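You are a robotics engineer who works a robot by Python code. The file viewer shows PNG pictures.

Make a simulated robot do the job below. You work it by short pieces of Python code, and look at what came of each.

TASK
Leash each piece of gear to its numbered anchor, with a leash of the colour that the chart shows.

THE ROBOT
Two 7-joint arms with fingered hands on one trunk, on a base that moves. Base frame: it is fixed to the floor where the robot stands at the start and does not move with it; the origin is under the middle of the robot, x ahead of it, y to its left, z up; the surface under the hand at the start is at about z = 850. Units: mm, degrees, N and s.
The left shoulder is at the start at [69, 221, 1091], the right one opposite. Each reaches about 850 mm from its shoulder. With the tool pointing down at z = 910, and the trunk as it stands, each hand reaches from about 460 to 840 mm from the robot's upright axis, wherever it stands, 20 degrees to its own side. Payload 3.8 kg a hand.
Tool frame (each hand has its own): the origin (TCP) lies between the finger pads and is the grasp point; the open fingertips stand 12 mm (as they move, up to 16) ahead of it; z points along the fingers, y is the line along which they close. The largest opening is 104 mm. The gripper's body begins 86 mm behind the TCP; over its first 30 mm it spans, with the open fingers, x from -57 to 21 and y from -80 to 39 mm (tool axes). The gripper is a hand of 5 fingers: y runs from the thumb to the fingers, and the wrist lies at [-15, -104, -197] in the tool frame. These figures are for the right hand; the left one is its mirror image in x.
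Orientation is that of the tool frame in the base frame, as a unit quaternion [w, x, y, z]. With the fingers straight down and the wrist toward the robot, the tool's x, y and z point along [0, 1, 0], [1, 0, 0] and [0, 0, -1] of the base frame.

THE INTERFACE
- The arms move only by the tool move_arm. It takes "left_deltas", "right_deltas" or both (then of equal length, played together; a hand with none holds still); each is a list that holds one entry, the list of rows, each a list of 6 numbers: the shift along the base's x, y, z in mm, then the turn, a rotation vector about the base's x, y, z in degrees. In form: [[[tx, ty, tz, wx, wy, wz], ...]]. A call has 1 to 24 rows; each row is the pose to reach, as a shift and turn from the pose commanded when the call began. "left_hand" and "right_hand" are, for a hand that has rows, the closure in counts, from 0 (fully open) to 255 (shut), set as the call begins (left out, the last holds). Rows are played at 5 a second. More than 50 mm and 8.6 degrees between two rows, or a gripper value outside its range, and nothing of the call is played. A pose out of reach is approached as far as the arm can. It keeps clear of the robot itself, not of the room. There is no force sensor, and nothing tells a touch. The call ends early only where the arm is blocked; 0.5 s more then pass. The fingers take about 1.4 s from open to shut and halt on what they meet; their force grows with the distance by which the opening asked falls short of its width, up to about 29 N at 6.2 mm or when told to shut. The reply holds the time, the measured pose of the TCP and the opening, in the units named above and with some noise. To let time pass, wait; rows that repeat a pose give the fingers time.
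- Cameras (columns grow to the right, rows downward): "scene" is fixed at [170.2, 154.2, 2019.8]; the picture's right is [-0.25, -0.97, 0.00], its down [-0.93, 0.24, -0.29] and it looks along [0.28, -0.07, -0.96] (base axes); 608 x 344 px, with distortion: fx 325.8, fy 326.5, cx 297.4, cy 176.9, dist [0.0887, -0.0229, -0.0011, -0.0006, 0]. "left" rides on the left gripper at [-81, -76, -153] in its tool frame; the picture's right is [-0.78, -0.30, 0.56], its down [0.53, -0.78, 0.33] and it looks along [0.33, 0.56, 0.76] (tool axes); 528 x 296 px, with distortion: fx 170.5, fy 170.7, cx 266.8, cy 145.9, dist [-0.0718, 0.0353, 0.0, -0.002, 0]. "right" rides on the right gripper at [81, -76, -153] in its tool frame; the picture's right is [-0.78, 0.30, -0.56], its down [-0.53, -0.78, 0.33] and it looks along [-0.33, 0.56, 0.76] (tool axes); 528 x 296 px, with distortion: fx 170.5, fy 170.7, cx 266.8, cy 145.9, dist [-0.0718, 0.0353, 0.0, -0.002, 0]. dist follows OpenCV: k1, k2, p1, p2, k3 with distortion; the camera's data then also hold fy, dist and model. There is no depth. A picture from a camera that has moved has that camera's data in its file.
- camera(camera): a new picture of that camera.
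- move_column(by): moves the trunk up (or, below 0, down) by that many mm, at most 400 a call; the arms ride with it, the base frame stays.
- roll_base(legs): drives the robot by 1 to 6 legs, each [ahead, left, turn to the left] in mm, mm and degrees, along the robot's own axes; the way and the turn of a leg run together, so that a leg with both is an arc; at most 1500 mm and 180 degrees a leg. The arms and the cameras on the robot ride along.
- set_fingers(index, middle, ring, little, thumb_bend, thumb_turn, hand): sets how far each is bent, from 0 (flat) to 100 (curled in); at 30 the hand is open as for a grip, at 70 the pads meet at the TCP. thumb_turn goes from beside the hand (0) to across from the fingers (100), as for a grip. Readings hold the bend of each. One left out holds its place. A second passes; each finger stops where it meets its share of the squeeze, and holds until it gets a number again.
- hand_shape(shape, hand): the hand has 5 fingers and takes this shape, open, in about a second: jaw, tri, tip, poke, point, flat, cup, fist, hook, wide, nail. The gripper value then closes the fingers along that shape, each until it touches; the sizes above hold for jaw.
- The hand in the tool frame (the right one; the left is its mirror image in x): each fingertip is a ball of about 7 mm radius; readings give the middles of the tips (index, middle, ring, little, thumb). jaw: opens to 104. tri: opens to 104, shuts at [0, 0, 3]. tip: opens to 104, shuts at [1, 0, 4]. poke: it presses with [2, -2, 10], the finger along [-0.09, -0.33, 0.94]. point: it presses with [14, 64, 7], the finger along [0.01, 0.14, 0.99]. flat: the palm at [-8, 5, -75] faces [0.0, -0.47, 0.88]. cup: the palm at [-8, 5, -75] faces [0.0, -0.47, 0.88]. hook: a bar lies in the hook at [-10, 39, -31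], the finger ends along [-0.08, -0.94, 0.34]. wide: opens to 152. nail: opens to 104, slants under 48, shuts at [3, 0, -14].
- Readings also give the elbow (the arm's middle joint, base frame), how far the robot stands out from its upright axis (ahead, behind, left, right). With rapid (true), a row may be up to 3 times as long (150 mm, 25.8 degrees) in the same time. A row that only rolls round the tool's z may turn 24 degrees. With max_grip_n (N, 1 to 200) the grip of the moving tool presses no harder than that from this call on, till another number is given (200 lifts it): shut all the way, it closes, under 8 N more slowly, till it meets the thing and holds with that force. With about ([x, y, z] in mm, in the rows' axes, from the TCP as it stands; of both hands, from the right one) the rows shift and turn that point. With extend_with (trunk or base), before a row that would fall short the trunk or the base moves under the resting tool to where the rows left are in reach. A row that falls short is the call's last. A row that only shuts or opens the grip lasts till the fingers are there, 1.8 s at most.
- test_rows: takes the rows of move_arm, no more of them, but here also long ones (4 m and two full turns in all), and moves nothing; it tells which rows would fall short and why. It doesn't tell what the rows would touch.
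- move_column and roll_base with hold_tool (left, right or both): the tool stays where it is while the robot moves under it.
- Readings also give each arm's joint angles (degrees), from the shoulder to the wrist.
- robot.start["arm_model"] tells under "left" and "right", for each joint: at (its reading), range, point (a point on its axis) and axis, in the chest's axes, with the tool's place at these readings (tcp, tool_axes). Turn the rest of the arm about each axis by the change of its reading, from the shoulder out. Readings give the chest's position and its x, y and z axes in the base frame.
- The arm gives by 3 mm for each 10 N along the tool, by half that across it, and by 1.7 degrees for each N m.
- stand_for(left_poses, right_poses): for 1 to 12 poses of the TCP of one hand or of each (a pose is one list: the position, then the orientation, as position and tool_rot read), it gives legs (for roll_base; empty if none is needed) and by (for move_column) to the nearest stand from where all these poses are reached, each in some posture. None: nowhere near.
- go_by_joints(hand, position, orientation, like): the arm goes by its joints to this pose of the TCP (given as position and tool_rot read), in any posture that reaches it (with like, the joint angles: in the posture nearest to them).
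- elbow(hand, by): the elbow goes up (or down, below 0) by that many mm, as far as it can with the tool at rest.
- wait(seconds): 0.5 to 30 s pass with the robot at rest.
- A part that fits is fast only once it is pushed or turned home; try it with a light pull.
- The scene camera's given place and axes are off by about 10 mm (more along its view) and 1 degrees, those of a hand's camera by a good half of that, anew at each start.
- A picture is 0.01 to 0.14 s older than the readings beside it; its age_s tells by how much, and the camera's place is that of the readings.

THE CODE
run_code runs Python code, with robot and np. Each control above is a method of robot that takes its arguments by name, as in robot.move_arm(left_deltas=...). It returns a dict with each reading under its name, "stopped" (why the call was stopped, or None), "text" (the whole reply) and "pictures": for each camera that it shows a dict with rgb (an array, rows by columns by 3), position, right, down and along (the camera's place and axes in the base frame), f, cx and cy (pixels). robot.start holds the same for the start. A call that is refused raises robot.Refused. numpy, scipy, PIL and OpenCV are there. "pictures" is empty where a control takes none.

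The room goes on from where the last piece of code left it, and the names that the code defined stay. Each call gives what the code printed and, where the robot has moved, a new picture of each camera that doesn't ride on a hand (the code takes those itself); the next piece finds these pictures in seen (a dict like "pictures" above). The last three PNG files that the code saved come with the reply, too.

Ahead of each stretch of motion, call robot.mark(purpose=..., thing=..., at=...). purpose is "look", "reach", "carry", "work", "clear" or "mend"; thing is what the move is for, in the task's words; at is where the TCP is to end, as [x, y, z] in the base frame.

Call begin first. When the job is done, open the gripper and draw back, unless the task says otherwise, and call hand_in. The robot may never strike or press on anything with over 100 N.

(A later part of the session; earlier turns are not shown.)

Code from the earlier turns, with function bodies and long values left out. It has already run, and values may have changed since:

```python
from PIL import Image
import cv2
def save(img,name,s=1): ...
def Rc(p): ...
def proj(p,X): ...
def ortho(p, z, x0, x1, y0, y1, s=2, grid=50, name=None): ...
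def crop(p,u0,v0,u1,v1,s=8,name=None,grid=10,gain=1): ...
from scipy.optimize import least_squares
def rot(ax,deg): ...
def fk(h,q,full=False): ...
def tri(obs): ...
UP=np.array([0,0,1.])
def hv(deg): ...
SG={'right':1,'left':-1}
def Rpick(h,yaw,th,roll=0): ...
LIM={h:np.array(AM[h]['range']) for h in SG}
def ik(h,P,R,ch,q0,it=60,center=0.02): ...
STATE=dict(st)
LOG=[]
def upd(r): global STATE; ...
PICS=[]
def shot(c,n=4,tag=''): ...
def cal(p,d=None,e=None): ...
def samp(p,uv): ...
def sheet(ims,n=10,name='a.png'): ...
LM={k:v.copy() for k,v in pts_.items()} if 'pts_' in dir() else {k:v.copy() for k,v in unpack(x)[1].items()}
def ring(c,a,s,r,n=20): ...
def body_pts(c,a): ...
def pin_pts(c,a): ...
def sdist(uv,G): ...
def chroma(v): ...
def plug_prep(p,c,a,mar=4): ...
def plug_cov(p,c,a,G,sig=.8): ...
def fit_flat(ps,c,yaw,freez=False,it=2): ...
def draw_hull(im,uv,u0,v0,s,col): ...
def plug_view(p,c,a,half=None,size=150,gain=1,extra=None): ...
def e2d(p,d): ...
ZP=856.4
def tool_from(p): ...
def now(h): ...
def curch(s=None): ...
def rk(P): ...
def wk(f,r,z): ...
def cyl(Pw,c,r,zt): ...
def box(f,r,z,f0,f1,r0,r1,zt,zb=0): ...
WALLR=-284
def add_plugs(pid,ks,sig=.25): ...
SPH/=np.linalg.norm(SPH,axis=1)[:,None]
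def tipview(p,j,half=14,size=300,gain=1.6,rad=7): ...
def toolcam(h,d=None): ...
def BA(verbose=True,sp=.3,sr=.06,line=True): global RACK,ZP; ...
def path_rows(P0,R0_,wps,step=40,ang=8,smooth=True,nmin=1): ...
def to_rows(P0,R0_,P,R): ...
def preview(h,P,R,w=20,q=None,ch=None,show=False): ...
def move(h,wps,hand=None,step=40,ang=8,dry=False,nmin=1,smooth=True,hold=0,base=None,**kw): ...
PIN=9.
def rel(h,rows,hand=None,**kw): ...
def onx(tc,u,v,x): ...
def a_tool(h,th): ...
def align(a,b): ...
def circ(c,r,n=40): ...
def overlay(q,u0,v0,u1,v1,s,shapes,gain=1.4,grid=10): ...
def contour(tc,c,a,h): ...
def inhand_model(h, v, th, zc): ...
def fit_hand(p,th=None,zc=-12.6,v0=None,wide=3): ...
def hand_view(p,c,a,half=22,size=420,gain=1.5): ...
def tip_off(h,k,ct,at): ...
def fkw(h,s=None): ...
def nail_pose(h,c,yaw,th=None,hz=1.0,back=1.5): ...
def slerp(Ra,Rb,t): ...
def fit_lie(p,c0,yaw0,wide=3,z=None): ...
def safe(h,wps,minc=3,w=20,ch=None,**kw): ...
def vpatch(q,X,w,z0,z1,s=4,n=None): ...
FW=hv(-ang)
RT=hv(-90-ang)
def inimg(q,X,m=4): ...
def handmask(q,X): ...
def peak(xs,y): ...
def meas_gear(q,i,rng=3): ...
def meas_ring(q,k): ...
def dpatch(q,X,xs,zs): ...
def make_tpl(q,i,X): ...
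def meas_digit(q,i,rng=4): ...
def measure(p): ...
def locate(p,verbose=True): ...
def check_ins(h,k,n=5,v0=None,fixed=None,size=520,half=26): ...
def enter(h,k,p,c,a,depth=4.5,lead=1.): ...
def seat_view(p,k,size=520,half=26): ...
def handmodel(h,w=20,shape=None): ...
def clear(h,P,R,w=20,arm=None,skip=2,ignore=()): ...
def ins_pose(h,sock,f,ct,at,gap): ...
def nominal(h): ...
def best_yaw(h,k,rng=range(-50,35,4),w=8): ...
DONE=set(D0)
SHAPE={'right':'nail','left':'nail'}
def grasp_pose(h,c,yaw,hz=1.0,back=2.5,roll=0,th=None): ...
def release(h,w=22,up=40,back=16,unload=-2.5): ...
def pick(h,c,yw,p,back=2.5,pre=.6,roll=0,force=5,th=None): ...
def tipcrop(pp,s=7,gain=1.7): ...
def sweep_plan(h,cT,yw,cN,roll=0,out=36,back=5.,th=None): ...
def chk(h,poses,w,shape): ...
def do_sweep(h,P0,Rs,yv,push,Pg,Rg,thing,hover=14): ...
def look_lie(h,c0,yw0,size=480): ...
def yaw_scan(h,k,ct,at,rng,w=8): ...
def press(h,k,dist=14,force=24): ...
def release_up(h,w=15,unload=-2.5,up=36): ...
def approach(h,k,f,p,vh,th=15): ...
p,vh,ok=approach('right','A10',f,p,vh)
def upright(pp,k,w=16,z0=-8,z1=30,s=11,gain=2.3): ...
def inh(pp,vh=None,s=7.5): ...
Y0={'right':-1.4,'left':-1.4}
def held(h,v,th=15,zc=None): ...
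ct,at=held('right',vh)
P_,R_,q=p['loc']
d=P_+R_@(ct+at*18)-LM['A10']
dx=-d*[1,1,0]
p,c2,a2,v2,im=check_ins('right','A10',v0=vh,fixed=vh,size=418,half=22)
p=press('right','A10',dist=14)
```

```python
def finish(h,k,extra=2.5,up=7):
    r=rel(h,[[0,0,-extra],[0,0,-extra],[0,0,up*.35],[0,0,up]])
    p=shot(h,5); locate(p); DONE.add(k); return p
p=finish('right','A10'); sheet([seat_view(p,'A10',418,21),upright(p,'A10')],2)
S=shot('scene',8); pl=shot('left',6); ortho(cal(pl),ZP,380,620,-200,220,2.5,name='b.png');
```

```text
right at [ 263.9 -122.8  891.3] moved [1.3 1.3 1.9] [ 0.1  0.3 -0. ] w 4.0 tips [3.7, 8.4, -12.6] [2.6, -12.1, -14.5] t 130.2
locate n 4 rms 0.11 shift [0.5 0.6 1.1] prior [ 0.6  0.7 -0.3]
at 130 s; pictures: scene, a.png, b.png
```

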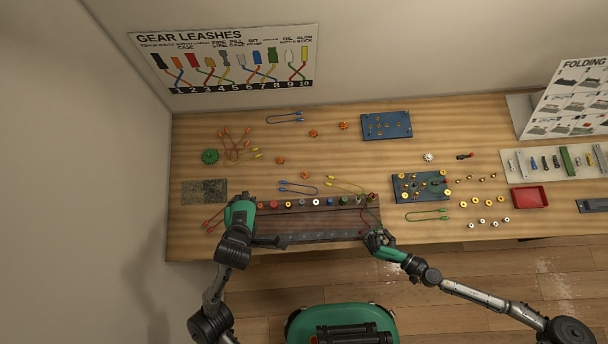

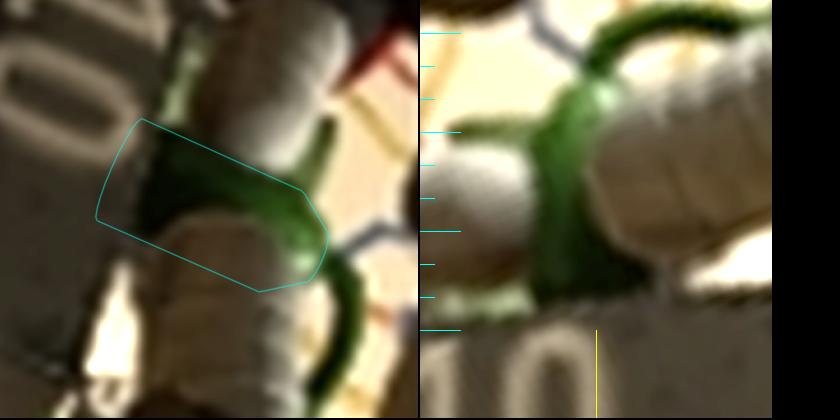

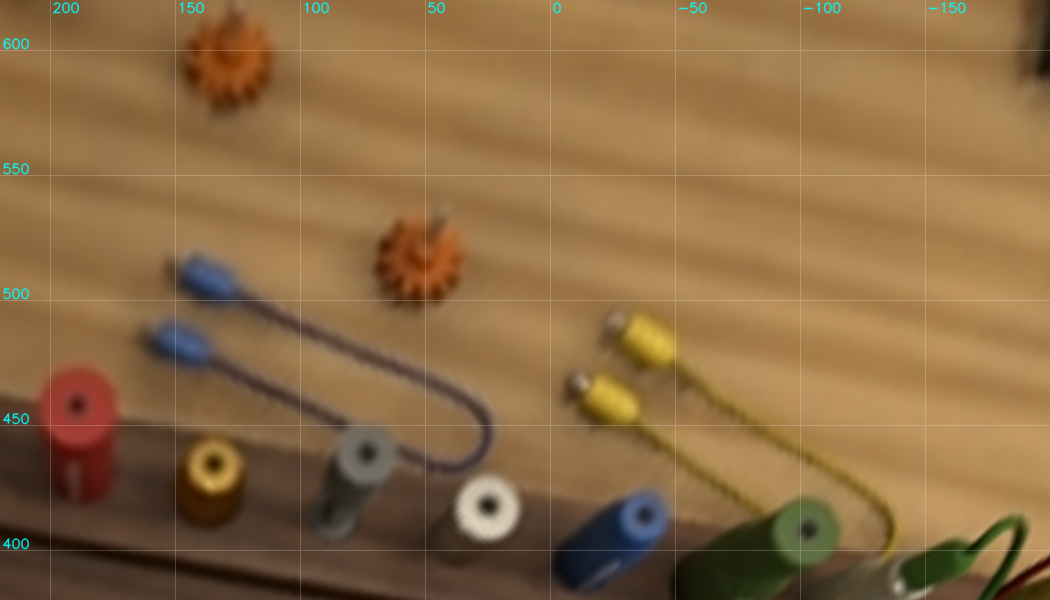

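```python
for k,yw_ in (('b1a',66.5),('b1b',66),('y1a',57),('y1b',56)):
    c,yw=fit_lie(pl,LM[k],yw_); print(k,c.round(1),round(yw,1),LM[k].round(1))
    for off in (0,15,28):
        Pg,Rg=grasp_pose('right',LM[k]+hv(yw_-90)*off,yw_,back=5); print('   ',off,clear('right',Pg,Rg,24,ignore=('table',)))
def sweep_plan2(h,cT,yw,cN,roll,th=15):
    # thumb in the gap, pushes the target cT away from the neighbour cN
    R=Rpick(h,yw,th,roll); yv=Rpick(h,yw,th)[:,1]; it=np.array([-.2*SG[h],-49.7,3.])
    g=(cT+cN)/2; g=np.r_[g[:2],ZP+5.2]; return g-R@it,R,yv
SHAPE['right']='tip'
for a_,b_,yw_ in (('b1a','b1b',66),('y1a','y1b',56.5)):
  for roll in (0,10,20):
    P0,Rs,yv=sweep_plan2('right',LM[a_],yw_,LM[b_],roll); print(a_,roll,[clear('right',P0+yv*t,Rs,85,skip=0,ignore=('table',))[:2] for t in (0,30)])
SHAPE['right']='nail'
```

```text
b1a [507.3 137.8 856.6] 65.7 [507.  136.9 856.8]
    0 [(-7.5, 'ob3', 39), (-2.6, 'G5', 45), (12.2, 'shelf', 18)]
    15 [(-6.8, 'ob3', 37), (8.0, 'G5', 54), (15.4, 'ob2', 6)]
    28 [(-6.3, 'ob3', 38), (9.2, 'ob2', 6), (15.8, 'G5', 54)]
b1b [481.9 148.3 856.6] 66.6 [482.  147.5 856.6]
    0 [(-10.1, 'shelf', 17), (-7.2, 'G5', 44), (-5.2, 'G4', 21)]
    15 [(-7.0, 'G5', 45), (-2.3, 'ob3', 39), (1.1, 'shelf', 18)]
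    28 [(-7.8, 'ob3', 39), (-2.5, 'G5', 45), (12.8, 'shelf', 18)]
y1a [484.1 -39.1 856.6] 57.3 [482.4 -38.3 856.6]
    0 [(-4.8, 'G8', 54), (13.0, 'plugG9', 45), (19.6, 'shelf', 18)]
    15 [(2.7, 'G8', 54), (17.7, 'plugG9', 45), (24.5, 'G9', 45)]
    28 [(11.8, 'G8', 54), (25.0, 'plugG9', 45), (30.6, 'G9', 45)]
y1b [460.2 -24.  856.6] 58.9 [459.  -23.2 856.7]
    0 [(-9.1, 'G8', 45), (-7.4, 'G7', 22), (-3.6, 'shelf', 18)]
    15 [(-9.1, 'G8', 45), (6.7, 'G7', 22), (8.2, 'shelf', 18)]
    28 [(-5.0, 'G8', 54), (13.3, 'plugG9', 45), (19.3, 'G7', 23)]
b1a 0 [[(1.3, 'ob2', 0), (9.1, 'ob3', 38)], [(17.8, 'ob2', 0), (24.3, 'ob3', 38)]]
b1a 10 [[(5.3, 'ob2', 0), (13.2, 'ob3', 38)], [(18.4, 'ob2', 0), (25.4, 'ob3', 38)]]
b1a 20 [[(8.2, 'G5', 45), (15.8, 'ob2', 0)], [(20.6, 'G5', 54), (24.9, 'ob3', 38)]]
y1a 0 [[(32.4, 'G8', 54), (39.3, 'plugG9', 45)], [(54.4, 'G8', 54), (57.1, 'plugG9', 55)]]
y1a 10 [[(17.2, 'G8', 54), (28.0, 'plugG9', 45)], [(35.0, 'G8', 54), (42.0, 'plugG9', 55)]]
y1a 20 [[(3.9, 'G8', 54), (20.8, 'plugG9', 45)], [(15.4, 'G8', 54), (30.8, 'plugG9', 55)]]
at 130 s; pictures: none, as the robot has not moved
```

```python
r=release_up('right',w=17,up=42)
cT,yT,cN=LM['y1a']+[.8,-.4,0],57,LM['y1b']+[.5,-.4,0]
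P0,Rs,yv=sweep_plan2('right',cT,yT,cN,4)
robot.mark(purpose='reach',thing='yellow leash',at=P0.round(0).tolist())
P_,R_=now('right'); D=105
Pe=P0-FW*D+UP*135
wps=[(P_+FW*30+UP*70,slerp(R_,Rs,.15)),(P_*.4+Pe*.6+UP*75,slerp(R_,Rs,.6)),(Pe,Rs)]
r=safe('right',wps,w=60,hand=48)
r=upd(robot.roll_base(legs=[[D,0,0]])); print(r['robot x, y, heading'],now('right')[0])
SHAPE['right']='tip'; r=safe('right',[(P0+UP*22,Rs)],step=28,w=85); SHAPE['right']='nail'
p=shot('right',4); P_,R_=tool_from(p); q=cal(p); t=P_+R_@np.array(r['right_fingertips'][4]); print(r['right_fingertips'][4],t-(cT+cN)/2)
c,yw=fit_lie(p,cN,56); print(c,yw,cN)
sheet([plug_view(q,cN,hv(56),half=55,size=550,gain=1.5,extra=[t+7*SPH,t-UP*22+7*SPH,body_pts(cT,hv(yT))])],3,'b.png')
```

```text
right at [ 257.1 -123.9  933.6] moved [-6.8 -1.2 42.2] [ 0.1 -0.  -0. ] w 18.2 tips [2.8, 15.4, -14.0] [3.8, -15.8, -15.5] t 132.4
preview 18 (48.8, 'plugA9', 2) 0 0.0 [109.  17. -84.  84.  55. -85.  94.]
right at [ 408.5  -38.  1003. ] err [-0.6  1.5 -0.2] [ 0.4 -0.1 -0.1] w 85.8 q [91, 11, -60, 84, 34, -97, 83] t 136.6
["right joints allow a turn about the tool's z of: [70.0, -140.0]"]
[-118.9, 26.2, -10.2] [ 508.373  -55.381 1004.423]
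preview 5 (33.4, 'table', 14) 4 0.0 [ 94.  17. -83.  86.  40. -82.  98.]
right at [512.4 -59.1 889.1] err [-0.1 -0.6 -1.1] [ 0.2 -0.1 -0.1] w 85.8 q [80, 14, -66, 86, 26, -88, 88] t 139.7
["right joints allow a turn about the tool's z of: [70.0, -140.0]"]
[0.2, -50.2, 3.3] [-0.184  0.124 25.899]
[458.504 -23.995 856.63 ] 57.15343172366671 [459.525 -23.586 856.696]
at 140 s; pictures: scene, b.png
```

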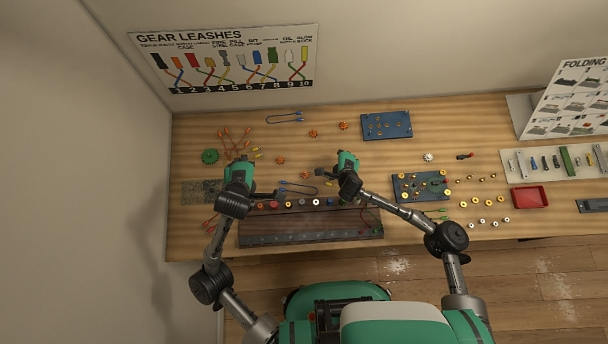

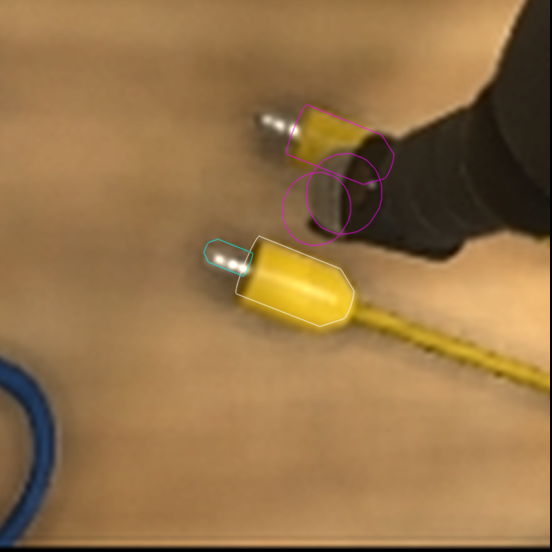

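```python
def do_sweep2(h,P0,Rs,yv,push,Pg,Rg,thing,hover=20):
    P_,R_=now(h); P_=np.mean([P_,np.array(STATE[h+'_position']),fkw(h)[0]],0)
    robot.mark(purpose='work',thing=thing,at=(P0+yv*push).round(0).tolist())
    Ps=[P0+UP*10,P0+UP*1.5,P0+yv*push*.1,P0+yv*push*.35,P0+yv*push*.6,P0+yv*push*.85,P0+yv*push]
    r=rel(h,to_rows(P_,R_,np.array(Ps),np.array([Rs]*len(Ps))))
    robot.mark(purpose='reach',thing=thing,at=Pg.round(0).tolist())
    Pa=Ps[-1]; Pe=Pg+UP*hover; d=Pe-Pa
    Ps=[Pa+d*[t,t,0]+UP*(z+d[2]*u) for t,z,u in ((.3,7,0),(.55,10,0),(.8,8,0),(.95,4,.1),(1,0,.5),(1,0,1))]
    Rr=slerp(Rs,Rg,[.05,.2,.45,.75,1,1])
    return rel(h,to_rows(Pa,Rs,np.array(Ps),Rr),hand=200)
cE=cT+yv*30; Pg,Rg=grasp_pose('right',cE,54,back=5)
r=do_sweep2('right',P0-hv(yT)*2.5-yv*.5,Rs,yv,32,Pg,Rg,'yellow leash')
p=shot('right',5); Image.fromarray(ortho(cal(p),ZP,440,560,-110,10,4,grid=20)).save('a.png')
```

```text
right at [537.4 -76.5 868.3] moved [ 25.  -17.3 -20.8] [-0.4  0.2  0.1] w 85.8 tips [0.0, 49.2, 3.9] [0.2, -50.2, 3.3] t 141.5
right at [506.2 -57.2 864.9] moved [-31.3  19.3  -3.4] [ 2.   3.6 -3. ] w 23.7 tips [2.9, 16.5, -15.2] [2.6, -18.0, -15.6] t 143.2
at 143 s; pictures: scene, a.png
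```

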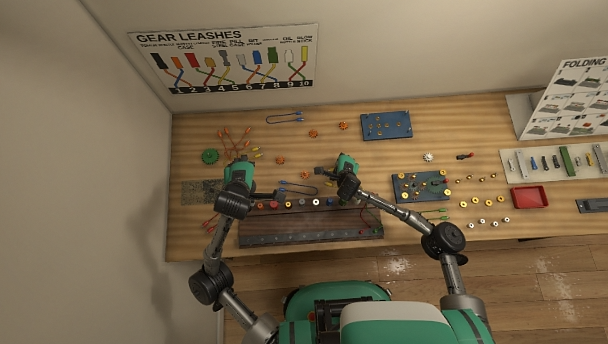

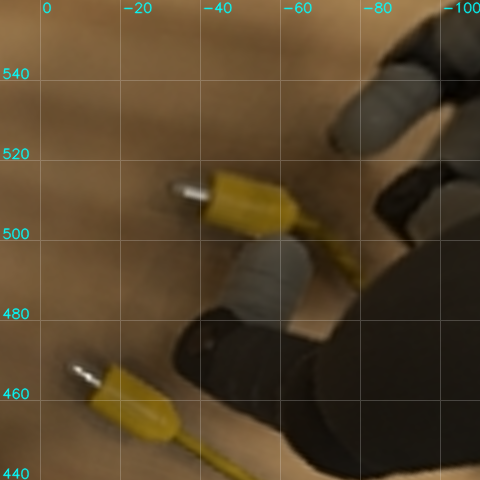

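```python
c,yw=fit_lie(p,np.array([509,-51.5,ZP]),78); print(c,yw)
Pg,Rg=grasp_pose('right',c,yw,back=4.5); cl=chk('right',[(Pg,Rg)],24,'nail'); print(cl)
im0=plug_view(cal(p),c,hv(yw),half=22,size=408,gain=1.6)
assert cl[0][1][0][0]>3 and abs(yw-78)<8
p0,pA=pick('right',c,yw,p,back=4.5)
robot.mark(purpose='carry',thing='yellow leash to monocular',at=(LM['G8']+UP*25).round(0).tolist())
r=rel('right',[[0,0,z] for z in (6,14,22,32,45)])
pL=shot('right',4); sheet([im0,tipcrop(pA,6),tipcrop(pL,6)],3)
```

```text
[509.026 -50.766 856.63 ] 77.12047385187347
[(np.float64(0.0), [(25.2, 'plugG9', 55), (29.7, 'G8', 54)])]
right at [508.7 -56.8 844.6] err [ 0.  -2.7  1.9] [ 0.6 -0.2  0.1] w 22.7 q [76, 19, -66, 85, 38, -72, 67] t 145.3
["right joints allow a turn about the tool's z of: [80.0, -110.0]"]
right at [508.3 -56.8 844.5] moved [-0.4 -0.  -0.1] [-0.  0. -0.] w 10.9 tips [3.2, 10.9, -14.1] [3.2, -14.6, -15.4] t 146.1
right at [508.8 -54.5 889.5] moved [ 0.6  2.3 45. ] [0.  0.  0.1] w 7.5 tips [3.6, 9.8, -14.0] [3.0, -12.7, -15.3] t 147.5
at 148 s; pictures: scene, a.png
```

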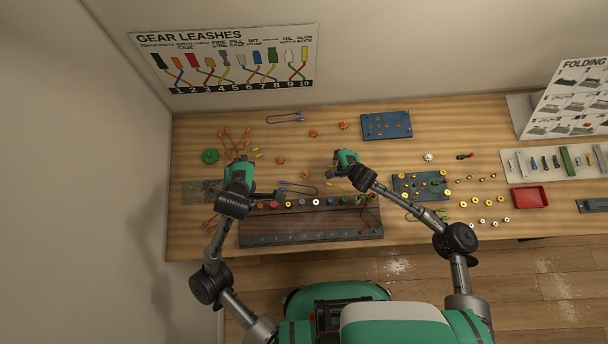

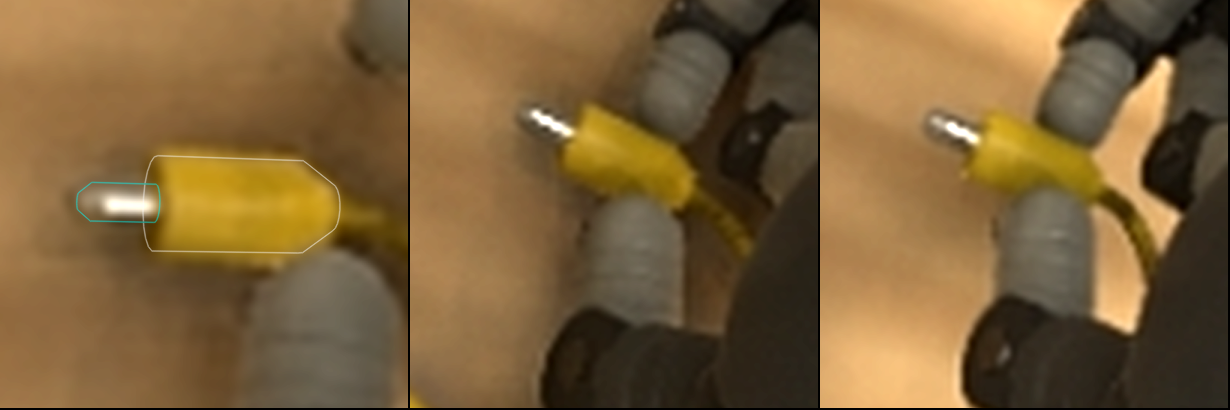

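```python
ct,at=nominal('right'); ct[0]=9.5; print(yaw_scan('right','G8',ct,at,range(-48,-10,6)))
f=-24
Ph,Rh=ins_pose('right',LM['G8'],f,ct,at,PIN+36)
P_,R_=now('right')
wps=[(np.array([492,-50,990]),slerp(R_,Rh,.3)),(np.array([475,-40,1100]),slerp(R_,Rh,.7)),(np.array([478,-40,1160]),slerp(R_,Rh,.95)),(np.array([490,-45,1178]),Rh)]
r=safe('right',wps,max_grip_n=7)
p=shot('right',3); pl=shot('left',3); S=shot('scene',3)
sheet([crop(p,0,20,340,280,2,grid=0,gain=1.3),crop(pl,268,0,528,200,2.6,grid=0,gain=1.2)],2)
```

```text
[(-48, [(19.5, 'G7'), (20.4, 'plugG9')]), (-42, [(17.5, 'plugG9'), (19.3, 'G7')]), (-36, [(14.8, 'plugG9'), (19.2, 'G7')]), (-30, [(12.2, 'plugG9'), (19.4, 'G7')]), (-24, [(9.7, 'plugG9'), (19.9, 'G7')]), (-18, [(7.7, 'plugG9'), (20.9, 'G7')]), (-12, [(6.4, 'plugG9'), (21.1, 'rail')])]
preview 15 (56.3, 'G8', 19) 0 0.0 [111.  27. -74. 106.  36. -65. -16.]
right at [ 490.5  -46.  1176.7] err [ 0.5 -1.  -1.3] [-0.  -0.6  0.4] w 6.9 q [115, 28, -78, 106, 37, -62, -13] t 151.3
["right joints allow a turn about the tool's z of: [160.0, -180.0]"]
at 152 s; pictures: scene, a.png
```

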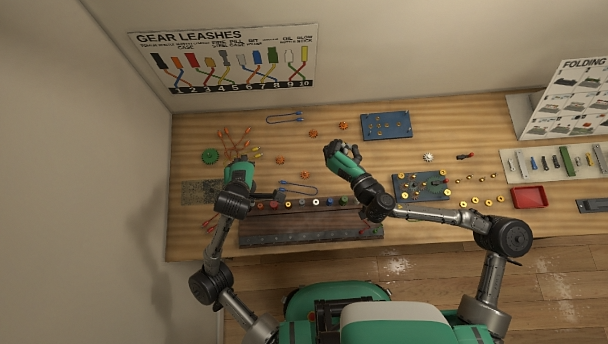

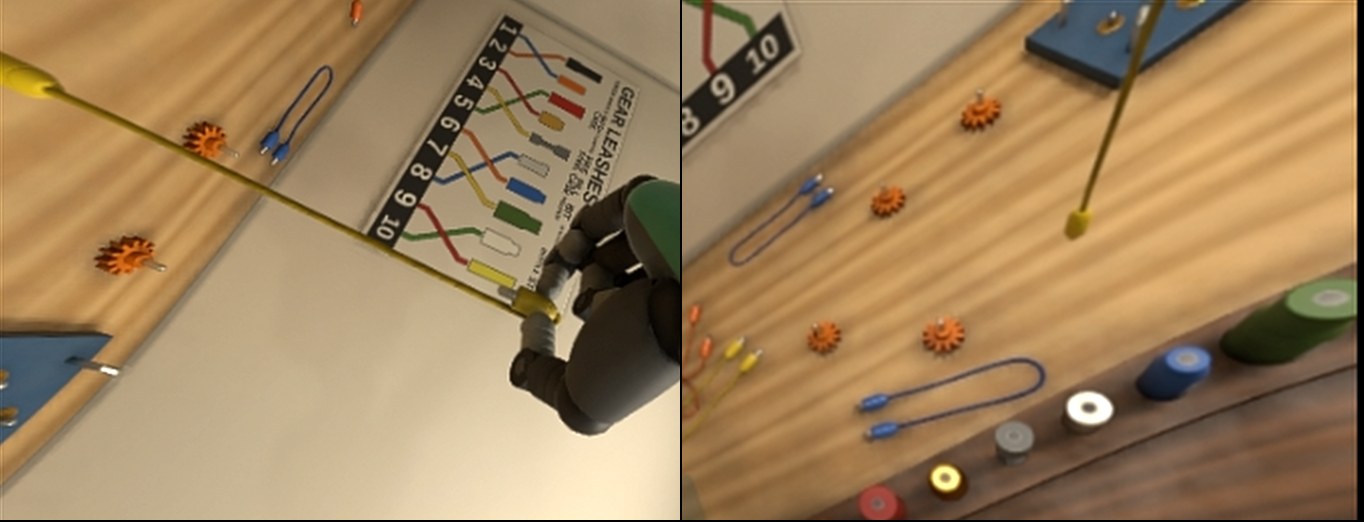

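```python
X=tri([(cal(p),12.5,57.5),(cal(pl),420.3,85.8)]); P_,R_=tool_from(p); print(X,P_, P_[2]-X[2])
HANG=P_[2]-X[2]+18; off=(X-P_)*[1,1,0]
spot=np.array([566,-62,0.]); zt=851+HANG
top=np.r_[(spot-off)[:2],zt+14]; print(top)
d=(LM['G8']+[10,-55,0]-spot)*[1,1,0]; d/=np.linalg.norm(d)
wps=[(top,Rh),(top-UP*22+d*6,Rh),(top-UP*70+d*60,Rh),(top-UP*125+d*130,Rh),(Ph+np.array([6,-22,22]),Rh),(Ph,Rh)]
r=safe('right',wps,step=24)
p=shot('right',5); P_,R_,q=locate(p); c_,a_,vh=fit_hand(p,v0=[9.5,-1.5,0]); print(vh)
pl=shot('left',5)
sheet([hand_view(p,c_,a_,size=400),inh(pL),inh(p),ortho(cal(pl),ZP,420,620,-160,40,2)],4)
```

```text
[484.853 -39.06  937.375] [ 490.578  -45.695 1176.444] 239.0689850739294
[ 571.725  -68.635 1122.069]
preview 16 (35.1, 'plugA9', 62) 11 0.0 [ 69.  33. -68. 134.   1. -74. -16.]
right at [390.8 -56.1 998.2] err [-1.  -1.1  0.8] [ 0.2  0.1 -0.2] w 6.4 q [95, 37, -89, 134, 6, -73, 4] t 156.7
["right joints allow a turn about the tool's z of: [160.0, -200.0]"]
locate n 6 rms 1.53 shift [ 1.9  0.8 -1.4] prior [ 0.5  0.9 -0.4]
[ 8.479 -1.964 -3.001]
at 157 s; pictures: scene, a.png
```

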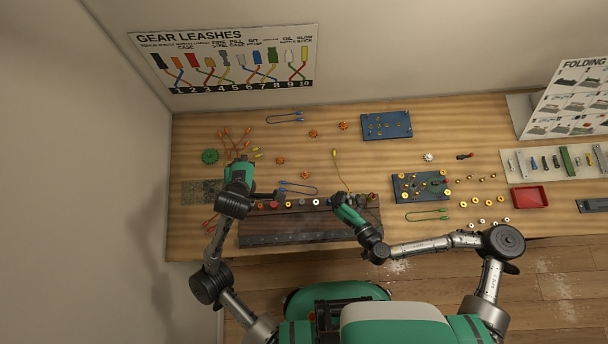

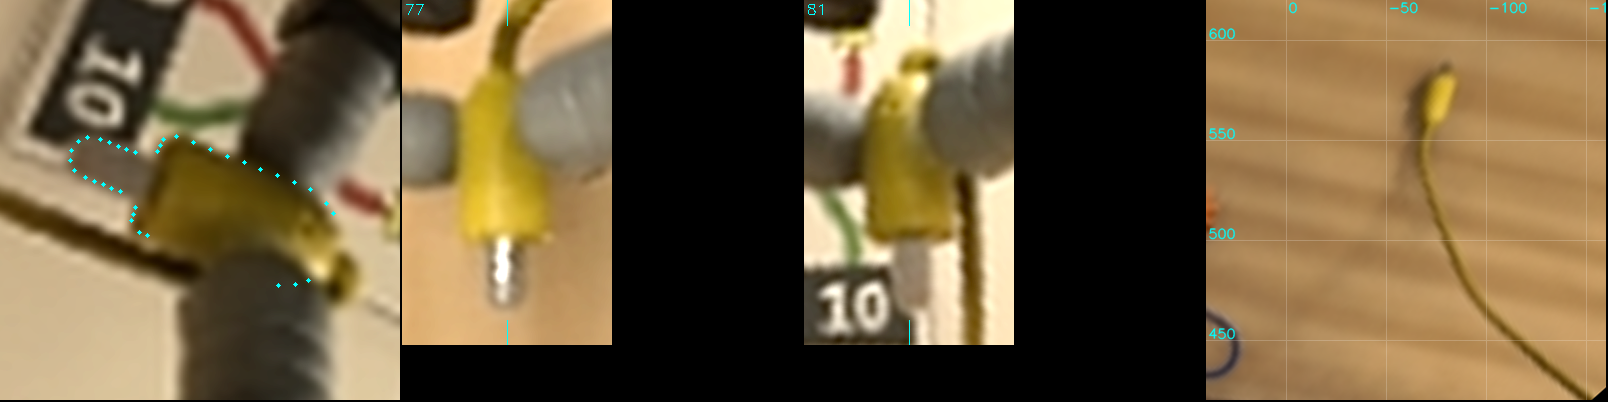

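```python
def locate(p,verbose=True):
    h=p['cam']; o=measure(p); P0,R0_=tool_from(p); s_=p['state']
    pri=np.mean([P0,np.array(s_[h+'_position']),fkw(h,s_)[0]],0)-P0; e=np.r_[pri,0,0,0]; rms=0
    for rnd in range(4):
        if not o: break
        ks=list(o); X=np.array([LM[k] for k in o]); UV=np.array([o[k][0] for k in o]); SI=np.array([o[k][1] for k in o])[:,None]
        def f(e):
            r=((proj(cal(p,None,e),X)-UV)/SI).ravel(); r=np.sign(r)*np.sqrt(8*np.log1p(r*r/4))
            return np.r_[r,(e[:3]-pri)/1.1,e[3:]/.13]
        e=least_squares(f,np.r_[pri,0,0,0]).x; rr=proj(cal(p,None,e),X)-UV; rms=np.sqrt((rr**2).mean()); z=np.linalg.norm(rr/SI,axis=1)
        if z.max()<2.6 or rnd==3: break
        del o[ks[int(z.argmax())]]
    q=cal(p,None,e); tc=toolcam(h); R=Rc(q).T@Rc(tc); P=q['position']-R@tc['position']
    if verbose: print('locate',list(o),'rms %.2f'%rms,'shift',(P-P0).round(1),'prior',pri.round(1))
    p['loc']=(P,R,q); p['meas']=o
    return P,R,q
def approach(h,k,f,p,vh,th=15,depth=4,dd=0):
    P_,R_,q=locate(p,False); ct,at=held(h,vh,th)
    Pi,Ri=ins_pose(h,LM[k],f,ct,at,PIN+4)
    r=move(h,[(Pi+UP*13,Ri),(Pi,Ri)],step=11,ang=3,base=(P_,R_))
    p,c_,a_,v_,im=check_ins(h,k,v0=vh,size=418,half=21)
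    c0,a0=inhand_model(h,vh,th,-12.6); dev=np.linalg.norm(c0+a0*18-c_-a_*18)
    vh=.35*np.array(vh)+.65*v_; ct,at=held(h,vh,th); P_,R_,q=p['loc']; d=P_+R_@(ct+at*18)-LM[k]
    print('fit change %.1f'%dev,'held',ct.round(1),'offset',d.round(1))
    if dev>1.6 or np.hypot(*d[:2])>3.2: sheet([im,upright(p,k)]); return p,vh,False
    r=enter(h,k,p,ct,at,depth=depth)
    p2=shot(h,5); locate(p2); print(p2['loc'][0].round(1)); sheet([im,upright(p,k),upright(p2,k)],3)
    return p2,vh,True
p,vh,ok=approach('right','G8',f,p,vh)
```

```text
right at [390.  -55.9 964.9] err [-1.4 -1.6  0.5] [-0.4 -0.  -0.1] w 6.4 q [90, 38, -92, 133, -3, -72, 8] t 157.7
["right joints allow a turn about the tool's z of: [160.0, -190.0]"]
locate ['G5', 'G7', 'G8', 'A8', 'G10'] rms 0.35 shift [0.7 1.3 0.6] prior [0.8 1.1 0.2]
G8 fit [ 8.5 -2.2 -2.3] tip-sock: depth -1.0 left -0.5 up 4.9 lean depth 0.4 left 0.3
fit change 0.0 held [  8.2  -1.8 -12. ] offset [-0.3 -0.5  5.1]
right at [390.8 -55.2 957.2] moved [ 0.7  0.7 -7.7] [ 0.1  0.1 -0.1] w 7.0 tips [3.5, 9.2, -13.4] [2.5, -13.0, -14.7] t 159.0
locate ['G4', 'G5', 'G6', 'G7', 'G8', 'A8', 'G9', 'G10'] rms 0.56 shift [0.6 0.7 0.4] prior [0.5 1.6 0.2]
[391.3 -54.5 957.5]
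at 159 s; pictures: scene, a.png
```

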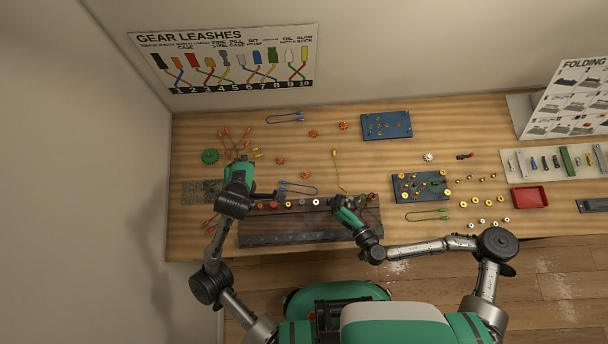

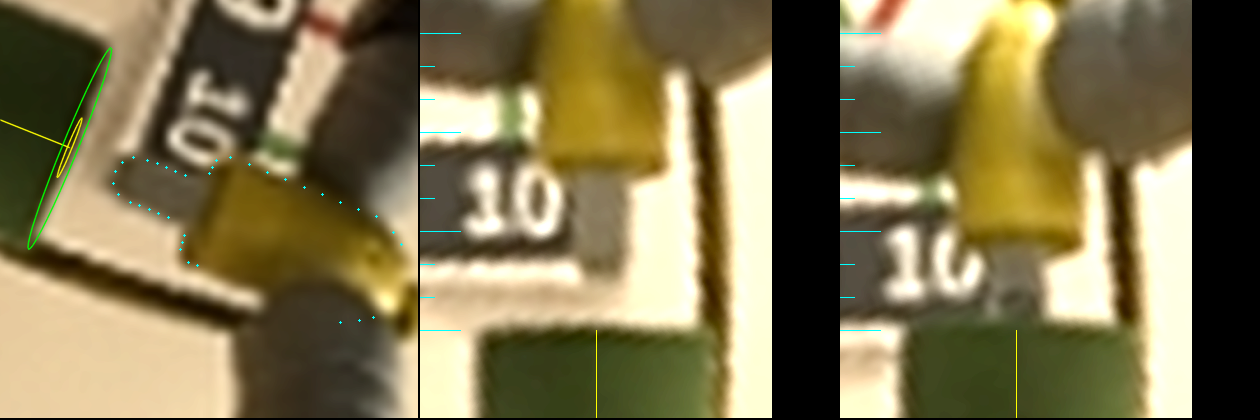

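```python
p=press('right','G8',dist=14.5); sheet([seat_view(p,'G8',418,21),upright(p,'G8')],2)
```

```text
right at [391.4 -54.3 948.1] moved [ 0.6  0.9 -9.1] [ 0.4 -0.3 -0.1] w 4.9 tips [4.1, 8.1, -13.8] [0.0, -12.0, -16.9] t 161.0
locate ['G4', 'G5', 'G6', 'G7', 'G8', 'A8', 'G9'] rms 0.41 shift [-1.2  0.1 -0. ] prior [-0.4  0.7 -0.5]
[390.1 -54.2 948.1]
at 161 s; pictures: scene, a.png
```

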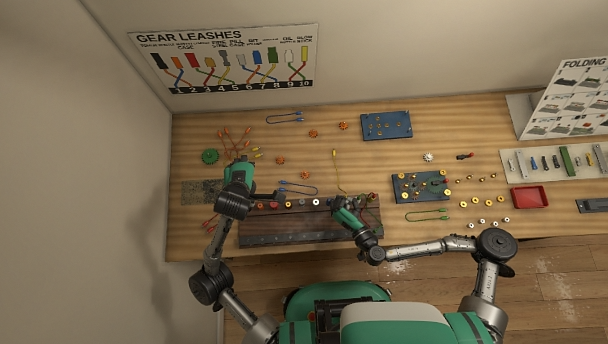

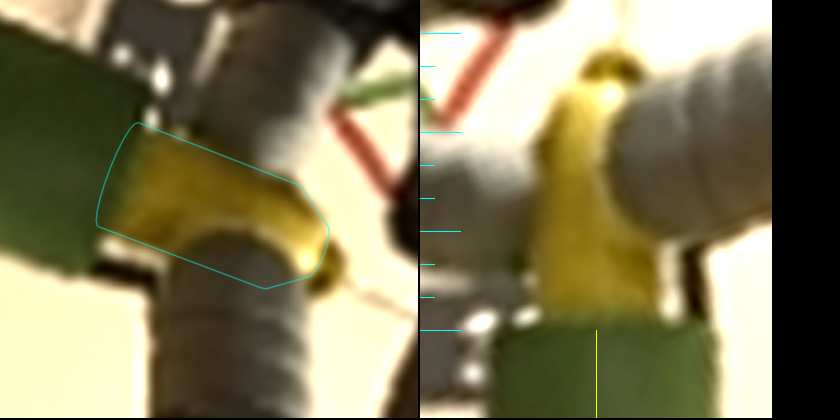

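```python
p=finish('right','G8'); pl=shot('left',5); S=shot('scene',6)
cB,yB=fit_lie(pl,np.array([572,-76,ZP]),-18); c2,y2,_=fit_flat([cal(S)],cB,yB); print(cB,yB,c2,y2)
sheet([seat_view(p,'G8',300,21),plug_view(cal(pl),cB,hv(yB),size=300,half=16,gain=1.3)],2)
ch=curch(); q0=np.array([85,-5,-65,50,20,-100,120])
for dx,dy in ((0,0),(25,0),(0,60),(20,90)):
    Pg,Rg=grasp_pose('right',cB,yB,back=4.5); ch2=(ch[0]+FW*dx-RT*dy,ch[1]); q,e,pts=ik('right',Pg,Rg,ch2,q0); print(dx,dy,q.round(0),round(e,1),clear('right',Pg,Rg,22,pts,ignore=('table',)))
```

```text
right at [390.2 -54.4 948.2] moved [-1.2 -0.1  0.1] [-0.1  0.5  0.1] w 4.9 tips [4.1, 8.1, -13.8] [0.3, -11.8, -16.1] t 162.0
locate ['G3', 'G4', 'G5', 'G6', 'G7', 'G8', 'A8', 'G9'] rms 0.44 shift [0.1 0.1 0.2] prior [ 0.4  0.9 -0.3]
[571.522 -74.928 856.63 ] -17.105209810753273 [567.858 -72.127 856.63 ] -14.6222542152722
0 0 [  91.  -17.  -64.   19.   20. -105.  137.] 95.2 [(45.4, 'plugG8', 104), (56.1, 'ob3', 45), (57.4, 'plugG9', 103)]
25 0 [  91.  -19.  -65.   19.   22. -106.  138.] 72.8 [(44.5, 'plugG8', 103), (56.1, 'ob3', 45), (58.0, 'plugG9', 103)]
0 60 [  91.  -16.  -64.   19.   21. -103.  133.] 33.1 [(42.9, 'plugG8', 103), (56.1, 'ob3', 45), (60.5, 'ob0', 15)]
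20 90 [  91.  -11.  -72.   28.   31. -106.  135.] 0.0 [(42.8, 'plugG8', 103), (56.1, 'ob3', 45), (60.5, 'ob0', 15)]
at 162 s; pictures: scene, a.png
```

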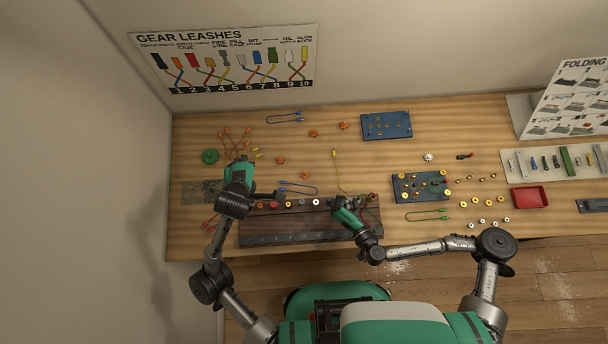

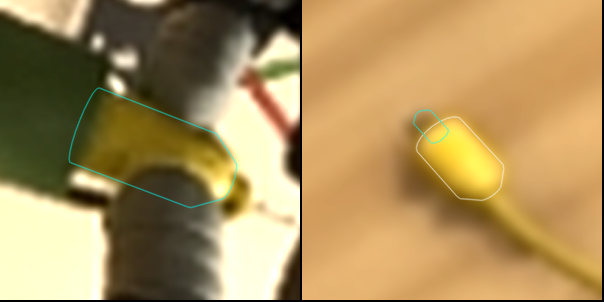

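```python
def basepose(s=None):
    c,Cx=curch(s); hd=np.degrees(np.arctan2(-Cx[0,1],Cx[1,1])); return c-rot(UP,hd)@np.array([30,0,c[2]]),hd,c[2]
def ch_at(b,hd):
    c,Cx=curch(); b0,h0,z=basepose(); Rz=rot(UP,hd-h0); return np.r_[b[:2],0]+Rz@(c-b0),Rz@Cx
def margin(h,q): return float(np.min(np.minimum(q-LIM[h][:,0],LIM[h][:,1]-q)))
def ridepose(h,ch2):
    P_,T,pts,_=fk(h,STATE[h+'_joint angles'],True); return ch2[1]@P_+ch2[0],ch2[1]@T,pts@ch2[1].T+ch2[0]
b0,h0,_=basepose(); print(b0,h0,np.round(rk(b0)))
Pg,Rg=grasp_pose('right',cB,yB+3,back=4.5)
for dx,dy,dh in ((40,70,0),(60,60,0),(30,50,10),(20,30,15),(40,40,10),(30,80,10),(60,80,0)):
    ch2=ch_at(b0+FW*dx-RT*dy,h0+dh); q,e,pts=ik('right',Pg,Rg,ch2,q0); Pl,Rl,pl_=ridepose('left',ch2)
    print(dx,dy,dh,q.round(0),round(e,1),'left elbow to wall',round(rk(pl_[3])[1]-WALLR-75),'left hand',np.round(rk(Pl)))
```

```text
[-119.855   24.948    0.   ] -9.880532149522715 [-503.  352.]
40 70 0 [  91.   -6.  -78.   42.   38. -110.  140.] 0.0 left elbow to wall 60 left hand [ 60. -24.]
60 60 0 [  92.   -4.  -83.   49.   44. -112.  145.] 0.0 left elbow to wall 70 left hand [ 80. -14.]
30 50 10 [  90.    9.  -79.   54.   42. -114.  146.] 0.0 left elbow to wall 40 left hand [-11. -90.]
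20 30 15 [  90.   13.  -78.   55.   43. -115.  148.] 0.8 left elbow to wall 45 left hand [ -56. -109.]
40 40 10 [  91.    8.  -82.   56.   46. -115.  149.] 0.0 left elbow to wall 50 left hand [ -1. -80.]
30 80 10 [  92.   15.  -83.   61.   47. -114.  148.] 0.0 left elbow to wall 10 left hand [ -11. -120.]
60 80 0 [  92.    1.  -84.   54.   46. -112.  146.] 0.0 left elbow to wall 50 left hand [ 80. -34.]
at 162 s; pictures: none, as the robot has not moved
```

```python
r=release_up('right',w=19,up=36)
Pg,Rg=grasp_pose('right',cB,yB+2,back=4.5)
robot.mark(purpose='reach',thing='yellow leash, free plug',at=Pg.round(0).tolist())
P_,R_=now('right'); dv=FW*32-RT*72
Pe=Pg-dv+UP*135
wps=[(P_+FW*20+RT*10+UP*35,slerp(R_,Rg,.18)),(P_*.45+Pe*.55+UP*55,slerp(R_,Rg,.65)),(Pe,Rg)]
r=safe('right',wps,hand=200)
r=upd(robot.roll_base(legs=[[32,72,0]])); print(r['robot x, y, heading'],now('right')[0])
r=safe('right',[(Pg+UP*17,Rg)],step=28)
p,c,yw,im=look_lie('right',cB,yB); sheet([im])
```

```text
right at [383.4 -50.2 985.6] moved [-6.7  4.2 37.5] [ 0.  -0.2  0. ] w 19.7 tips [3.3, 16.7, -13.8] [1.7, -16.4, -14.8] t 163.8
preview 22 (9.1, 'table', 100) 4 29.7 [  92.  -22.  -23.   33.  -23. -115.  114.]
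Traceback (most recent call last):
  File "code93", line 8, in <module>
    r=safe('right',wps,hand=200)
  File "code52", line 5, in safe
    assert e<1.5 and c[0]>minc and len(P)<=24,'preview failed'
           ^^^^^^^^^^^^^^^^^^^^^^^^^^^^^^^^^^
AssertionError: preview failed
at 164 s; pictures: scene
```

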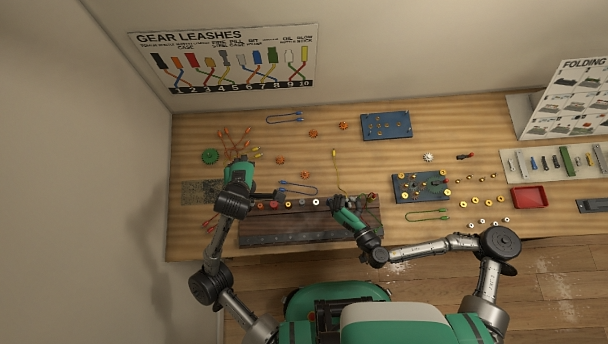

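```python
def preview(h,P,R,w=20,q=None,ch=None,show=False):
    ch=ch or curch(); q=np.array(STATE[h+'_joint angles']) if q is None else q; worst=[];emax=0
    for i in range(len(P)):
        q,e,pts=ik(h,P[i],R[i],ch,q,it=16,center=.004); c=clear(h,P[i],R[i],w,pts); worst.append((c[0],i)); emax=max(emax,e)
        if show: print(i,P[i].round(0),q.round(0),round(e,1),c[:2])
    return min(worst),round(emax,1),q.round(0)
P_,R_=now('right'); Rm=slerp(R_,Rg,.72); Pe=Pg-dv+UP*135-FW*40
wps=[(P_+FW*20+RT*10+UP*30,slerp(R_,Rg,.18)),(Pe,Rm)]
r=safe('right',wps,hand=200)
r=upd(robot.roll_base(legs=[[32,72,0]])); print(r['robot x, y, heading'],now('right')[0])
r=safe('right',[(Pg+UP*55,slerp(Rm,Rg,.8)),(Pg+UP*17,Rg)],step=28)
p,c,yw,im=look_lie('right',cB,yB); sheet([im])
```

```text
preview 16 (6.7, 'table', 100) 9 0.0 [  62.  -20.  -34.   72.  -59. -110.   64.]
right at [ 484.6 -133.9  978.1] err [ 0.2 -1.6  0.3] [-0.1  0.1 -0.1] w 22.0 q [67, -14, -42, 72, -48, -116, 68] t 167.5
["right joints allow a turn about the tool's z of: [10.0, -190.0]"]
[-80.1, 91.9, -9.8] [527.442 -67.665 976.591]
preview 7 (5.3, 'plugA9', 100) 0 0.3 [  77.  -22.  -20.   35.  -30. -110.  119.]
right at [568.2 -73.2 861.3] err [0.  1.3 1.5] [-0.1  0.4 -0. ] w 22.0 q [79, -21, -26, 33, -23, -110, 121] t 171.1
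["right joints allow a turn about the tool's z of: [0.0, -220.0]"]
lie [570.6 -75.5 856.6] -12.4 was [571.5 -74.9 856.6] -17.1
at 171 s; pictures: scene, a.png
```

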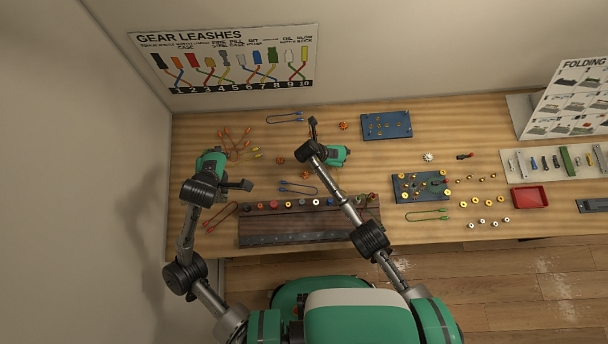

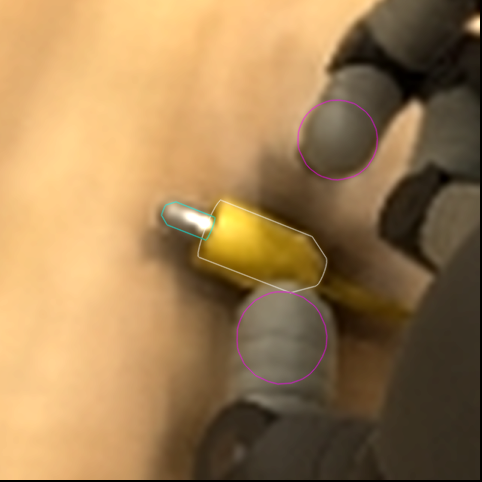

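```python
for s_ in LOG[-3:]:
    P_,T,pts,_=fk('right',s_['right_joint angles'],True); c_,Cx=curch(s_); pts=pts@Cx.T+c_; print(s_['right_elbow'],np.round(rk(pts[3])),clear('right',Cx@P_+c_,Cx@T,22,pts,ignore=('table',)))
pl=shot('left',4); save(pl['rgb'],'a.png',2)
```

```text
[163.6, -156.7, 949.5] [-191.  480.] [(33.6, 'rail', 100), (33.9, 'plugA10', 101), (44.3, 'board', 100)]
[205.4, -91.5, 948.9] [-161.  407.] [(3.6, 'plugA9', 100), (3.8, 'plugA10', 100), (12.4, 'rail', 100)]
[228.2, -68.5, 1012.5] [-143.  382.] [(36.6, 'plugG8', 102), (43.5, 'plugA9', 100), (53.8, 'plugA10', 100)]
at 171 s; pictures: a.png
```

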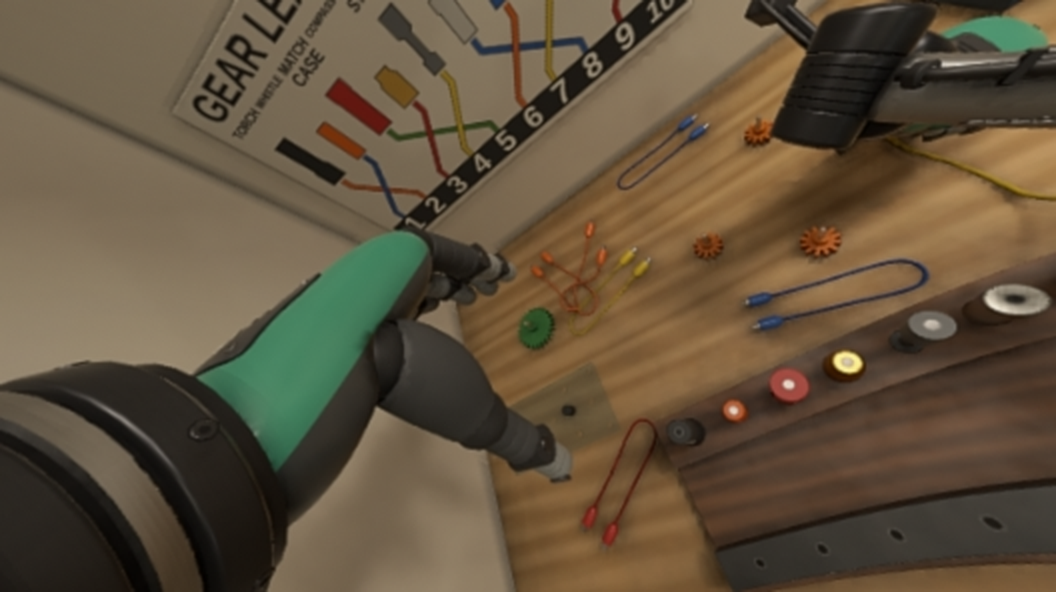

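```python
def yawth(h,R):
    y=R[:,1]; yaw=np.degrees(np.arctan2(y[1],y[0]))+90*SG[h]; yaw=(yaw*SG[h]+90)%360-90; yaw*=SG[h]
    z=R[:,2]; return yaw,np.degrees(np.arctan2(z@hv(yaw),-z[2]))
def turn(h,Ra,Rb,ty,tp=None):
    tp=ty if tp is None else tp
    (ya,ta),(yb,tb)=yawth(h,Ra),yawth(h,Rb)
    Ea=Rpick(h,ya,ta).T@Ra; Eb=Rpick(h,yb,tb).T@Rb
    return Rpick(h,ya+(yb-ya)*ty,ta+(tb-ta)*tp)@slerp(Ea,Eb,(ty+tp)/2)
p0,pA=pick('right',c,-14,p,back=4.5)
robot.mark(purpose='carry',thing='yellow leash to anchor 7',at=(LM['A7']+UP*25).round(0).tolist())
r=rel('right',[[0,0,z] for z in (6,14,22,32,42)])
pL=shot('right',4); sheet([tipcrop(pA,5),tipcrop(pL,5)],3)
ct,at=nominal('right'); f=-20
Ph,Rh=ins_pose('right',LM['A7'],f,ct,at,PIN+36)
P_,R_=now('right')
wps=[(np.array([545,-62,935]),turn('right',R_,Rh,.22,.03)),(np.array([515,-48,985]),turn('right',R_,Rh,.48,.15)),(np.array([470,-38,1040]),turn('right',R_,Rh,.72,.45))]
move('right',wps,dry=2);
```

```text
right at [568.8 -74.4 845. ] err [1.5 0.7 2.3] [-0.1 -0.2 -0.1] w 22.3 q [77, -17, -34, 37, -15, -110, 123] t 172.2
["right joints allow a turn about the tool's z of: [10.0, -220.0]"]
right at [568.5 -74.9 844.8] moved [-0.3 -0.6 -0.1] [-0.1  0.1 -0. ] w 6.7 tips [2.5, 8.6, -12.5] [2.9, -13.4, -14.2] t 173.7
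right at [567.5 -76.2 885.7] moved [-1.1 -1.3 40.9] [ 0.1 -0.  -0. ] w 7.1 tips [2.6, 10.2, -13.4] [2.8, -13.5, -15.9] t 175.2
0 [563. -73. 896.] [  78.  -11.  -42.   52.   -7. -115.  115.] 11.2 [(25.9, 'plugA10', 100), (34.2, 'plugA9', 100)]
1 [558. -70. 906.] [  76.   -7.  -43.   60.   -5. -115.  109.] 13.4 [(14.8, 'plugA10', 100), (32.2, 'plugA9', 100)]
2 [554. -67. 916.] [  75.   -4.  -44.   68.   -3. -115.  102.] 11.5 [(11.4, 'plugA10', 100), (31.6, 'rail', 100)]
3 [549. -65. 926.] [  75.   -1.  -45.   74.    1. -115.   96.] 6.8 [(14.8, 'plugA10', 100), (29.5, 'rail', 100)]
4 [544. -62. 936.] [  75.    2.  -45.   79.    5. -115.   91.] 0.1 [(23.2, 'plugA10', 100), (33.1, 'rail', 100)]
5 [539. -59. 945.] [  76.    5.  -47.   82.   10. -114.   86.] 0.0 [(35.2, 'plugA10', 100), (42.6, 'rail', 100)]
6 [534. -57. 953.] [  78.    8.  -49.   85.   15. -112.   81.] 0.0 [(50.0, 'plugA10', 100), (55.5, 'rail', 100)]
7 [529. -55. 962.] [  80.   11.  -51.   87.   21. -110.   76.] 0.0 [(67.0, 'plugA10', 100), (71.2, 'gearbox', 100)]
8 [524. -52. 970.] [  82.   14.  -53.   89.   27. -108.   72.] 0.0 [(77.5, 'gearbox', 100), (85.4, 'plugG10', 102)]
9 [519. -50. 979.] [  85.   16.  -55.   90.   34. -105.   67.] 0.0 [(86.3, 'gearbox', 100), (99.0, 'plugG10', 102)]
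10 [513. -48. 987.] [  89.   19.  -58.   92.   40. -102.   62.] 0.0 [(95.9, 'plugG8', 15), (97.4, 'gearbox', 100)]
11 [506. -46. 996.] [  93.   21.  -62.   93.   44. -101.   58.] 0.0 [(91.8, 'plugG8', 15), (100.4, 'G8', 15)]
12 [ 499.  -44. 1005.] [ 97.  22. -66.  95.  47. -99.  53.] 0.0 [(88.6, 'plugG8', 15), (100.1, 'G8', 15)]
13 [ 492.  -43. 1014.] [100.  24. -69.  97.  51. -97.  48.] 0.0 [(87.1, 'plugG8', 15), (101.5, 'G8', 15)]
14 [ 484.  -41. 1022.] [104.  25. -72.  99.  54. -95.  43.] 0.0 [(87.5, 'plugG8', 15), (104.4, 'G8', 15)]
15 [ 477.  -40. 1031.] [107.  26. -75. 101.  56. -93.  38.] 0.0 [(89.7, 'plugG8', 15), (108.9, 'G8', 15)]
16 [ 470.  -38. 1040.] [110.  27. -77. 102.  59. -91.  32.] 0.0 [(93.6, 'plugG8', 15), (114.6, 'G8', 15)]
17 rows (((11.4, 'plugA10', 100), 2), np.float64(13.4), array([110.,  27., -77., 102.,  59., -91.,  32.]))
at 175 s; pictures: scene, a.png
```

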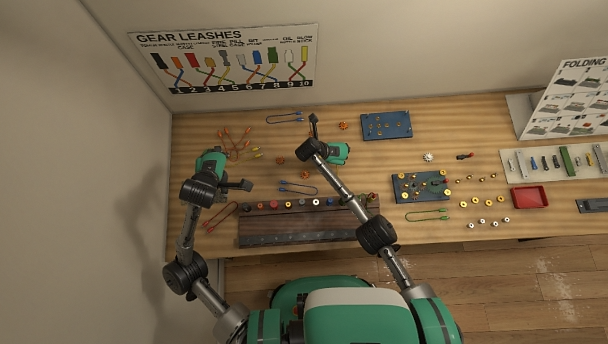

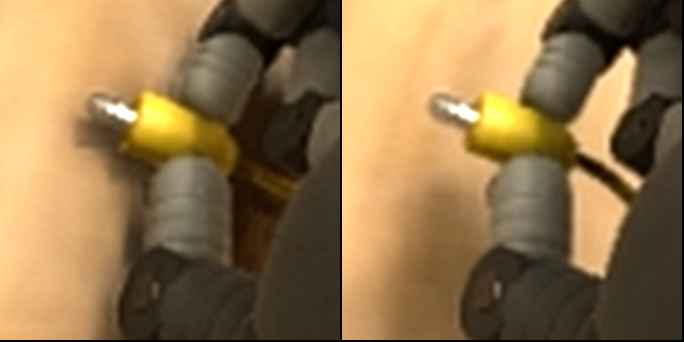

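```python
print(STATE['right_elbow'])
r=upd(robot.elbow(hand='right',by=110)); print(r['right_elbow'],r['right_joint angles'],r['right_grip_width'],now('right')[0])
P_,R_=now('right')
wps=[(np.array([552,-62,930]),turn('right',R_,Rh,.24,.03)),(np.array([520,-48,985]),turn('right',R_,Rh,.5,.15)),(np.array([470,-38,1040]),turn('right',R_,Rh,.76,.5))]
move('right',wps,dry=1);
```

```text
[235.2, -93.1, 1015.9]
[243.5, -115.6, 1123.6] [111.0, -9.5, -119.3, 39.3, 85.6, -97.9, 143.8] 5.7 [568.998 -75.075 886.062]
18 rows (((50.8, 'table', 15), 0), np.float64(0.0), array([122.,  30., -90., 105.,  65., -80.,  30.]))
at 177 s; pictures: scene
```

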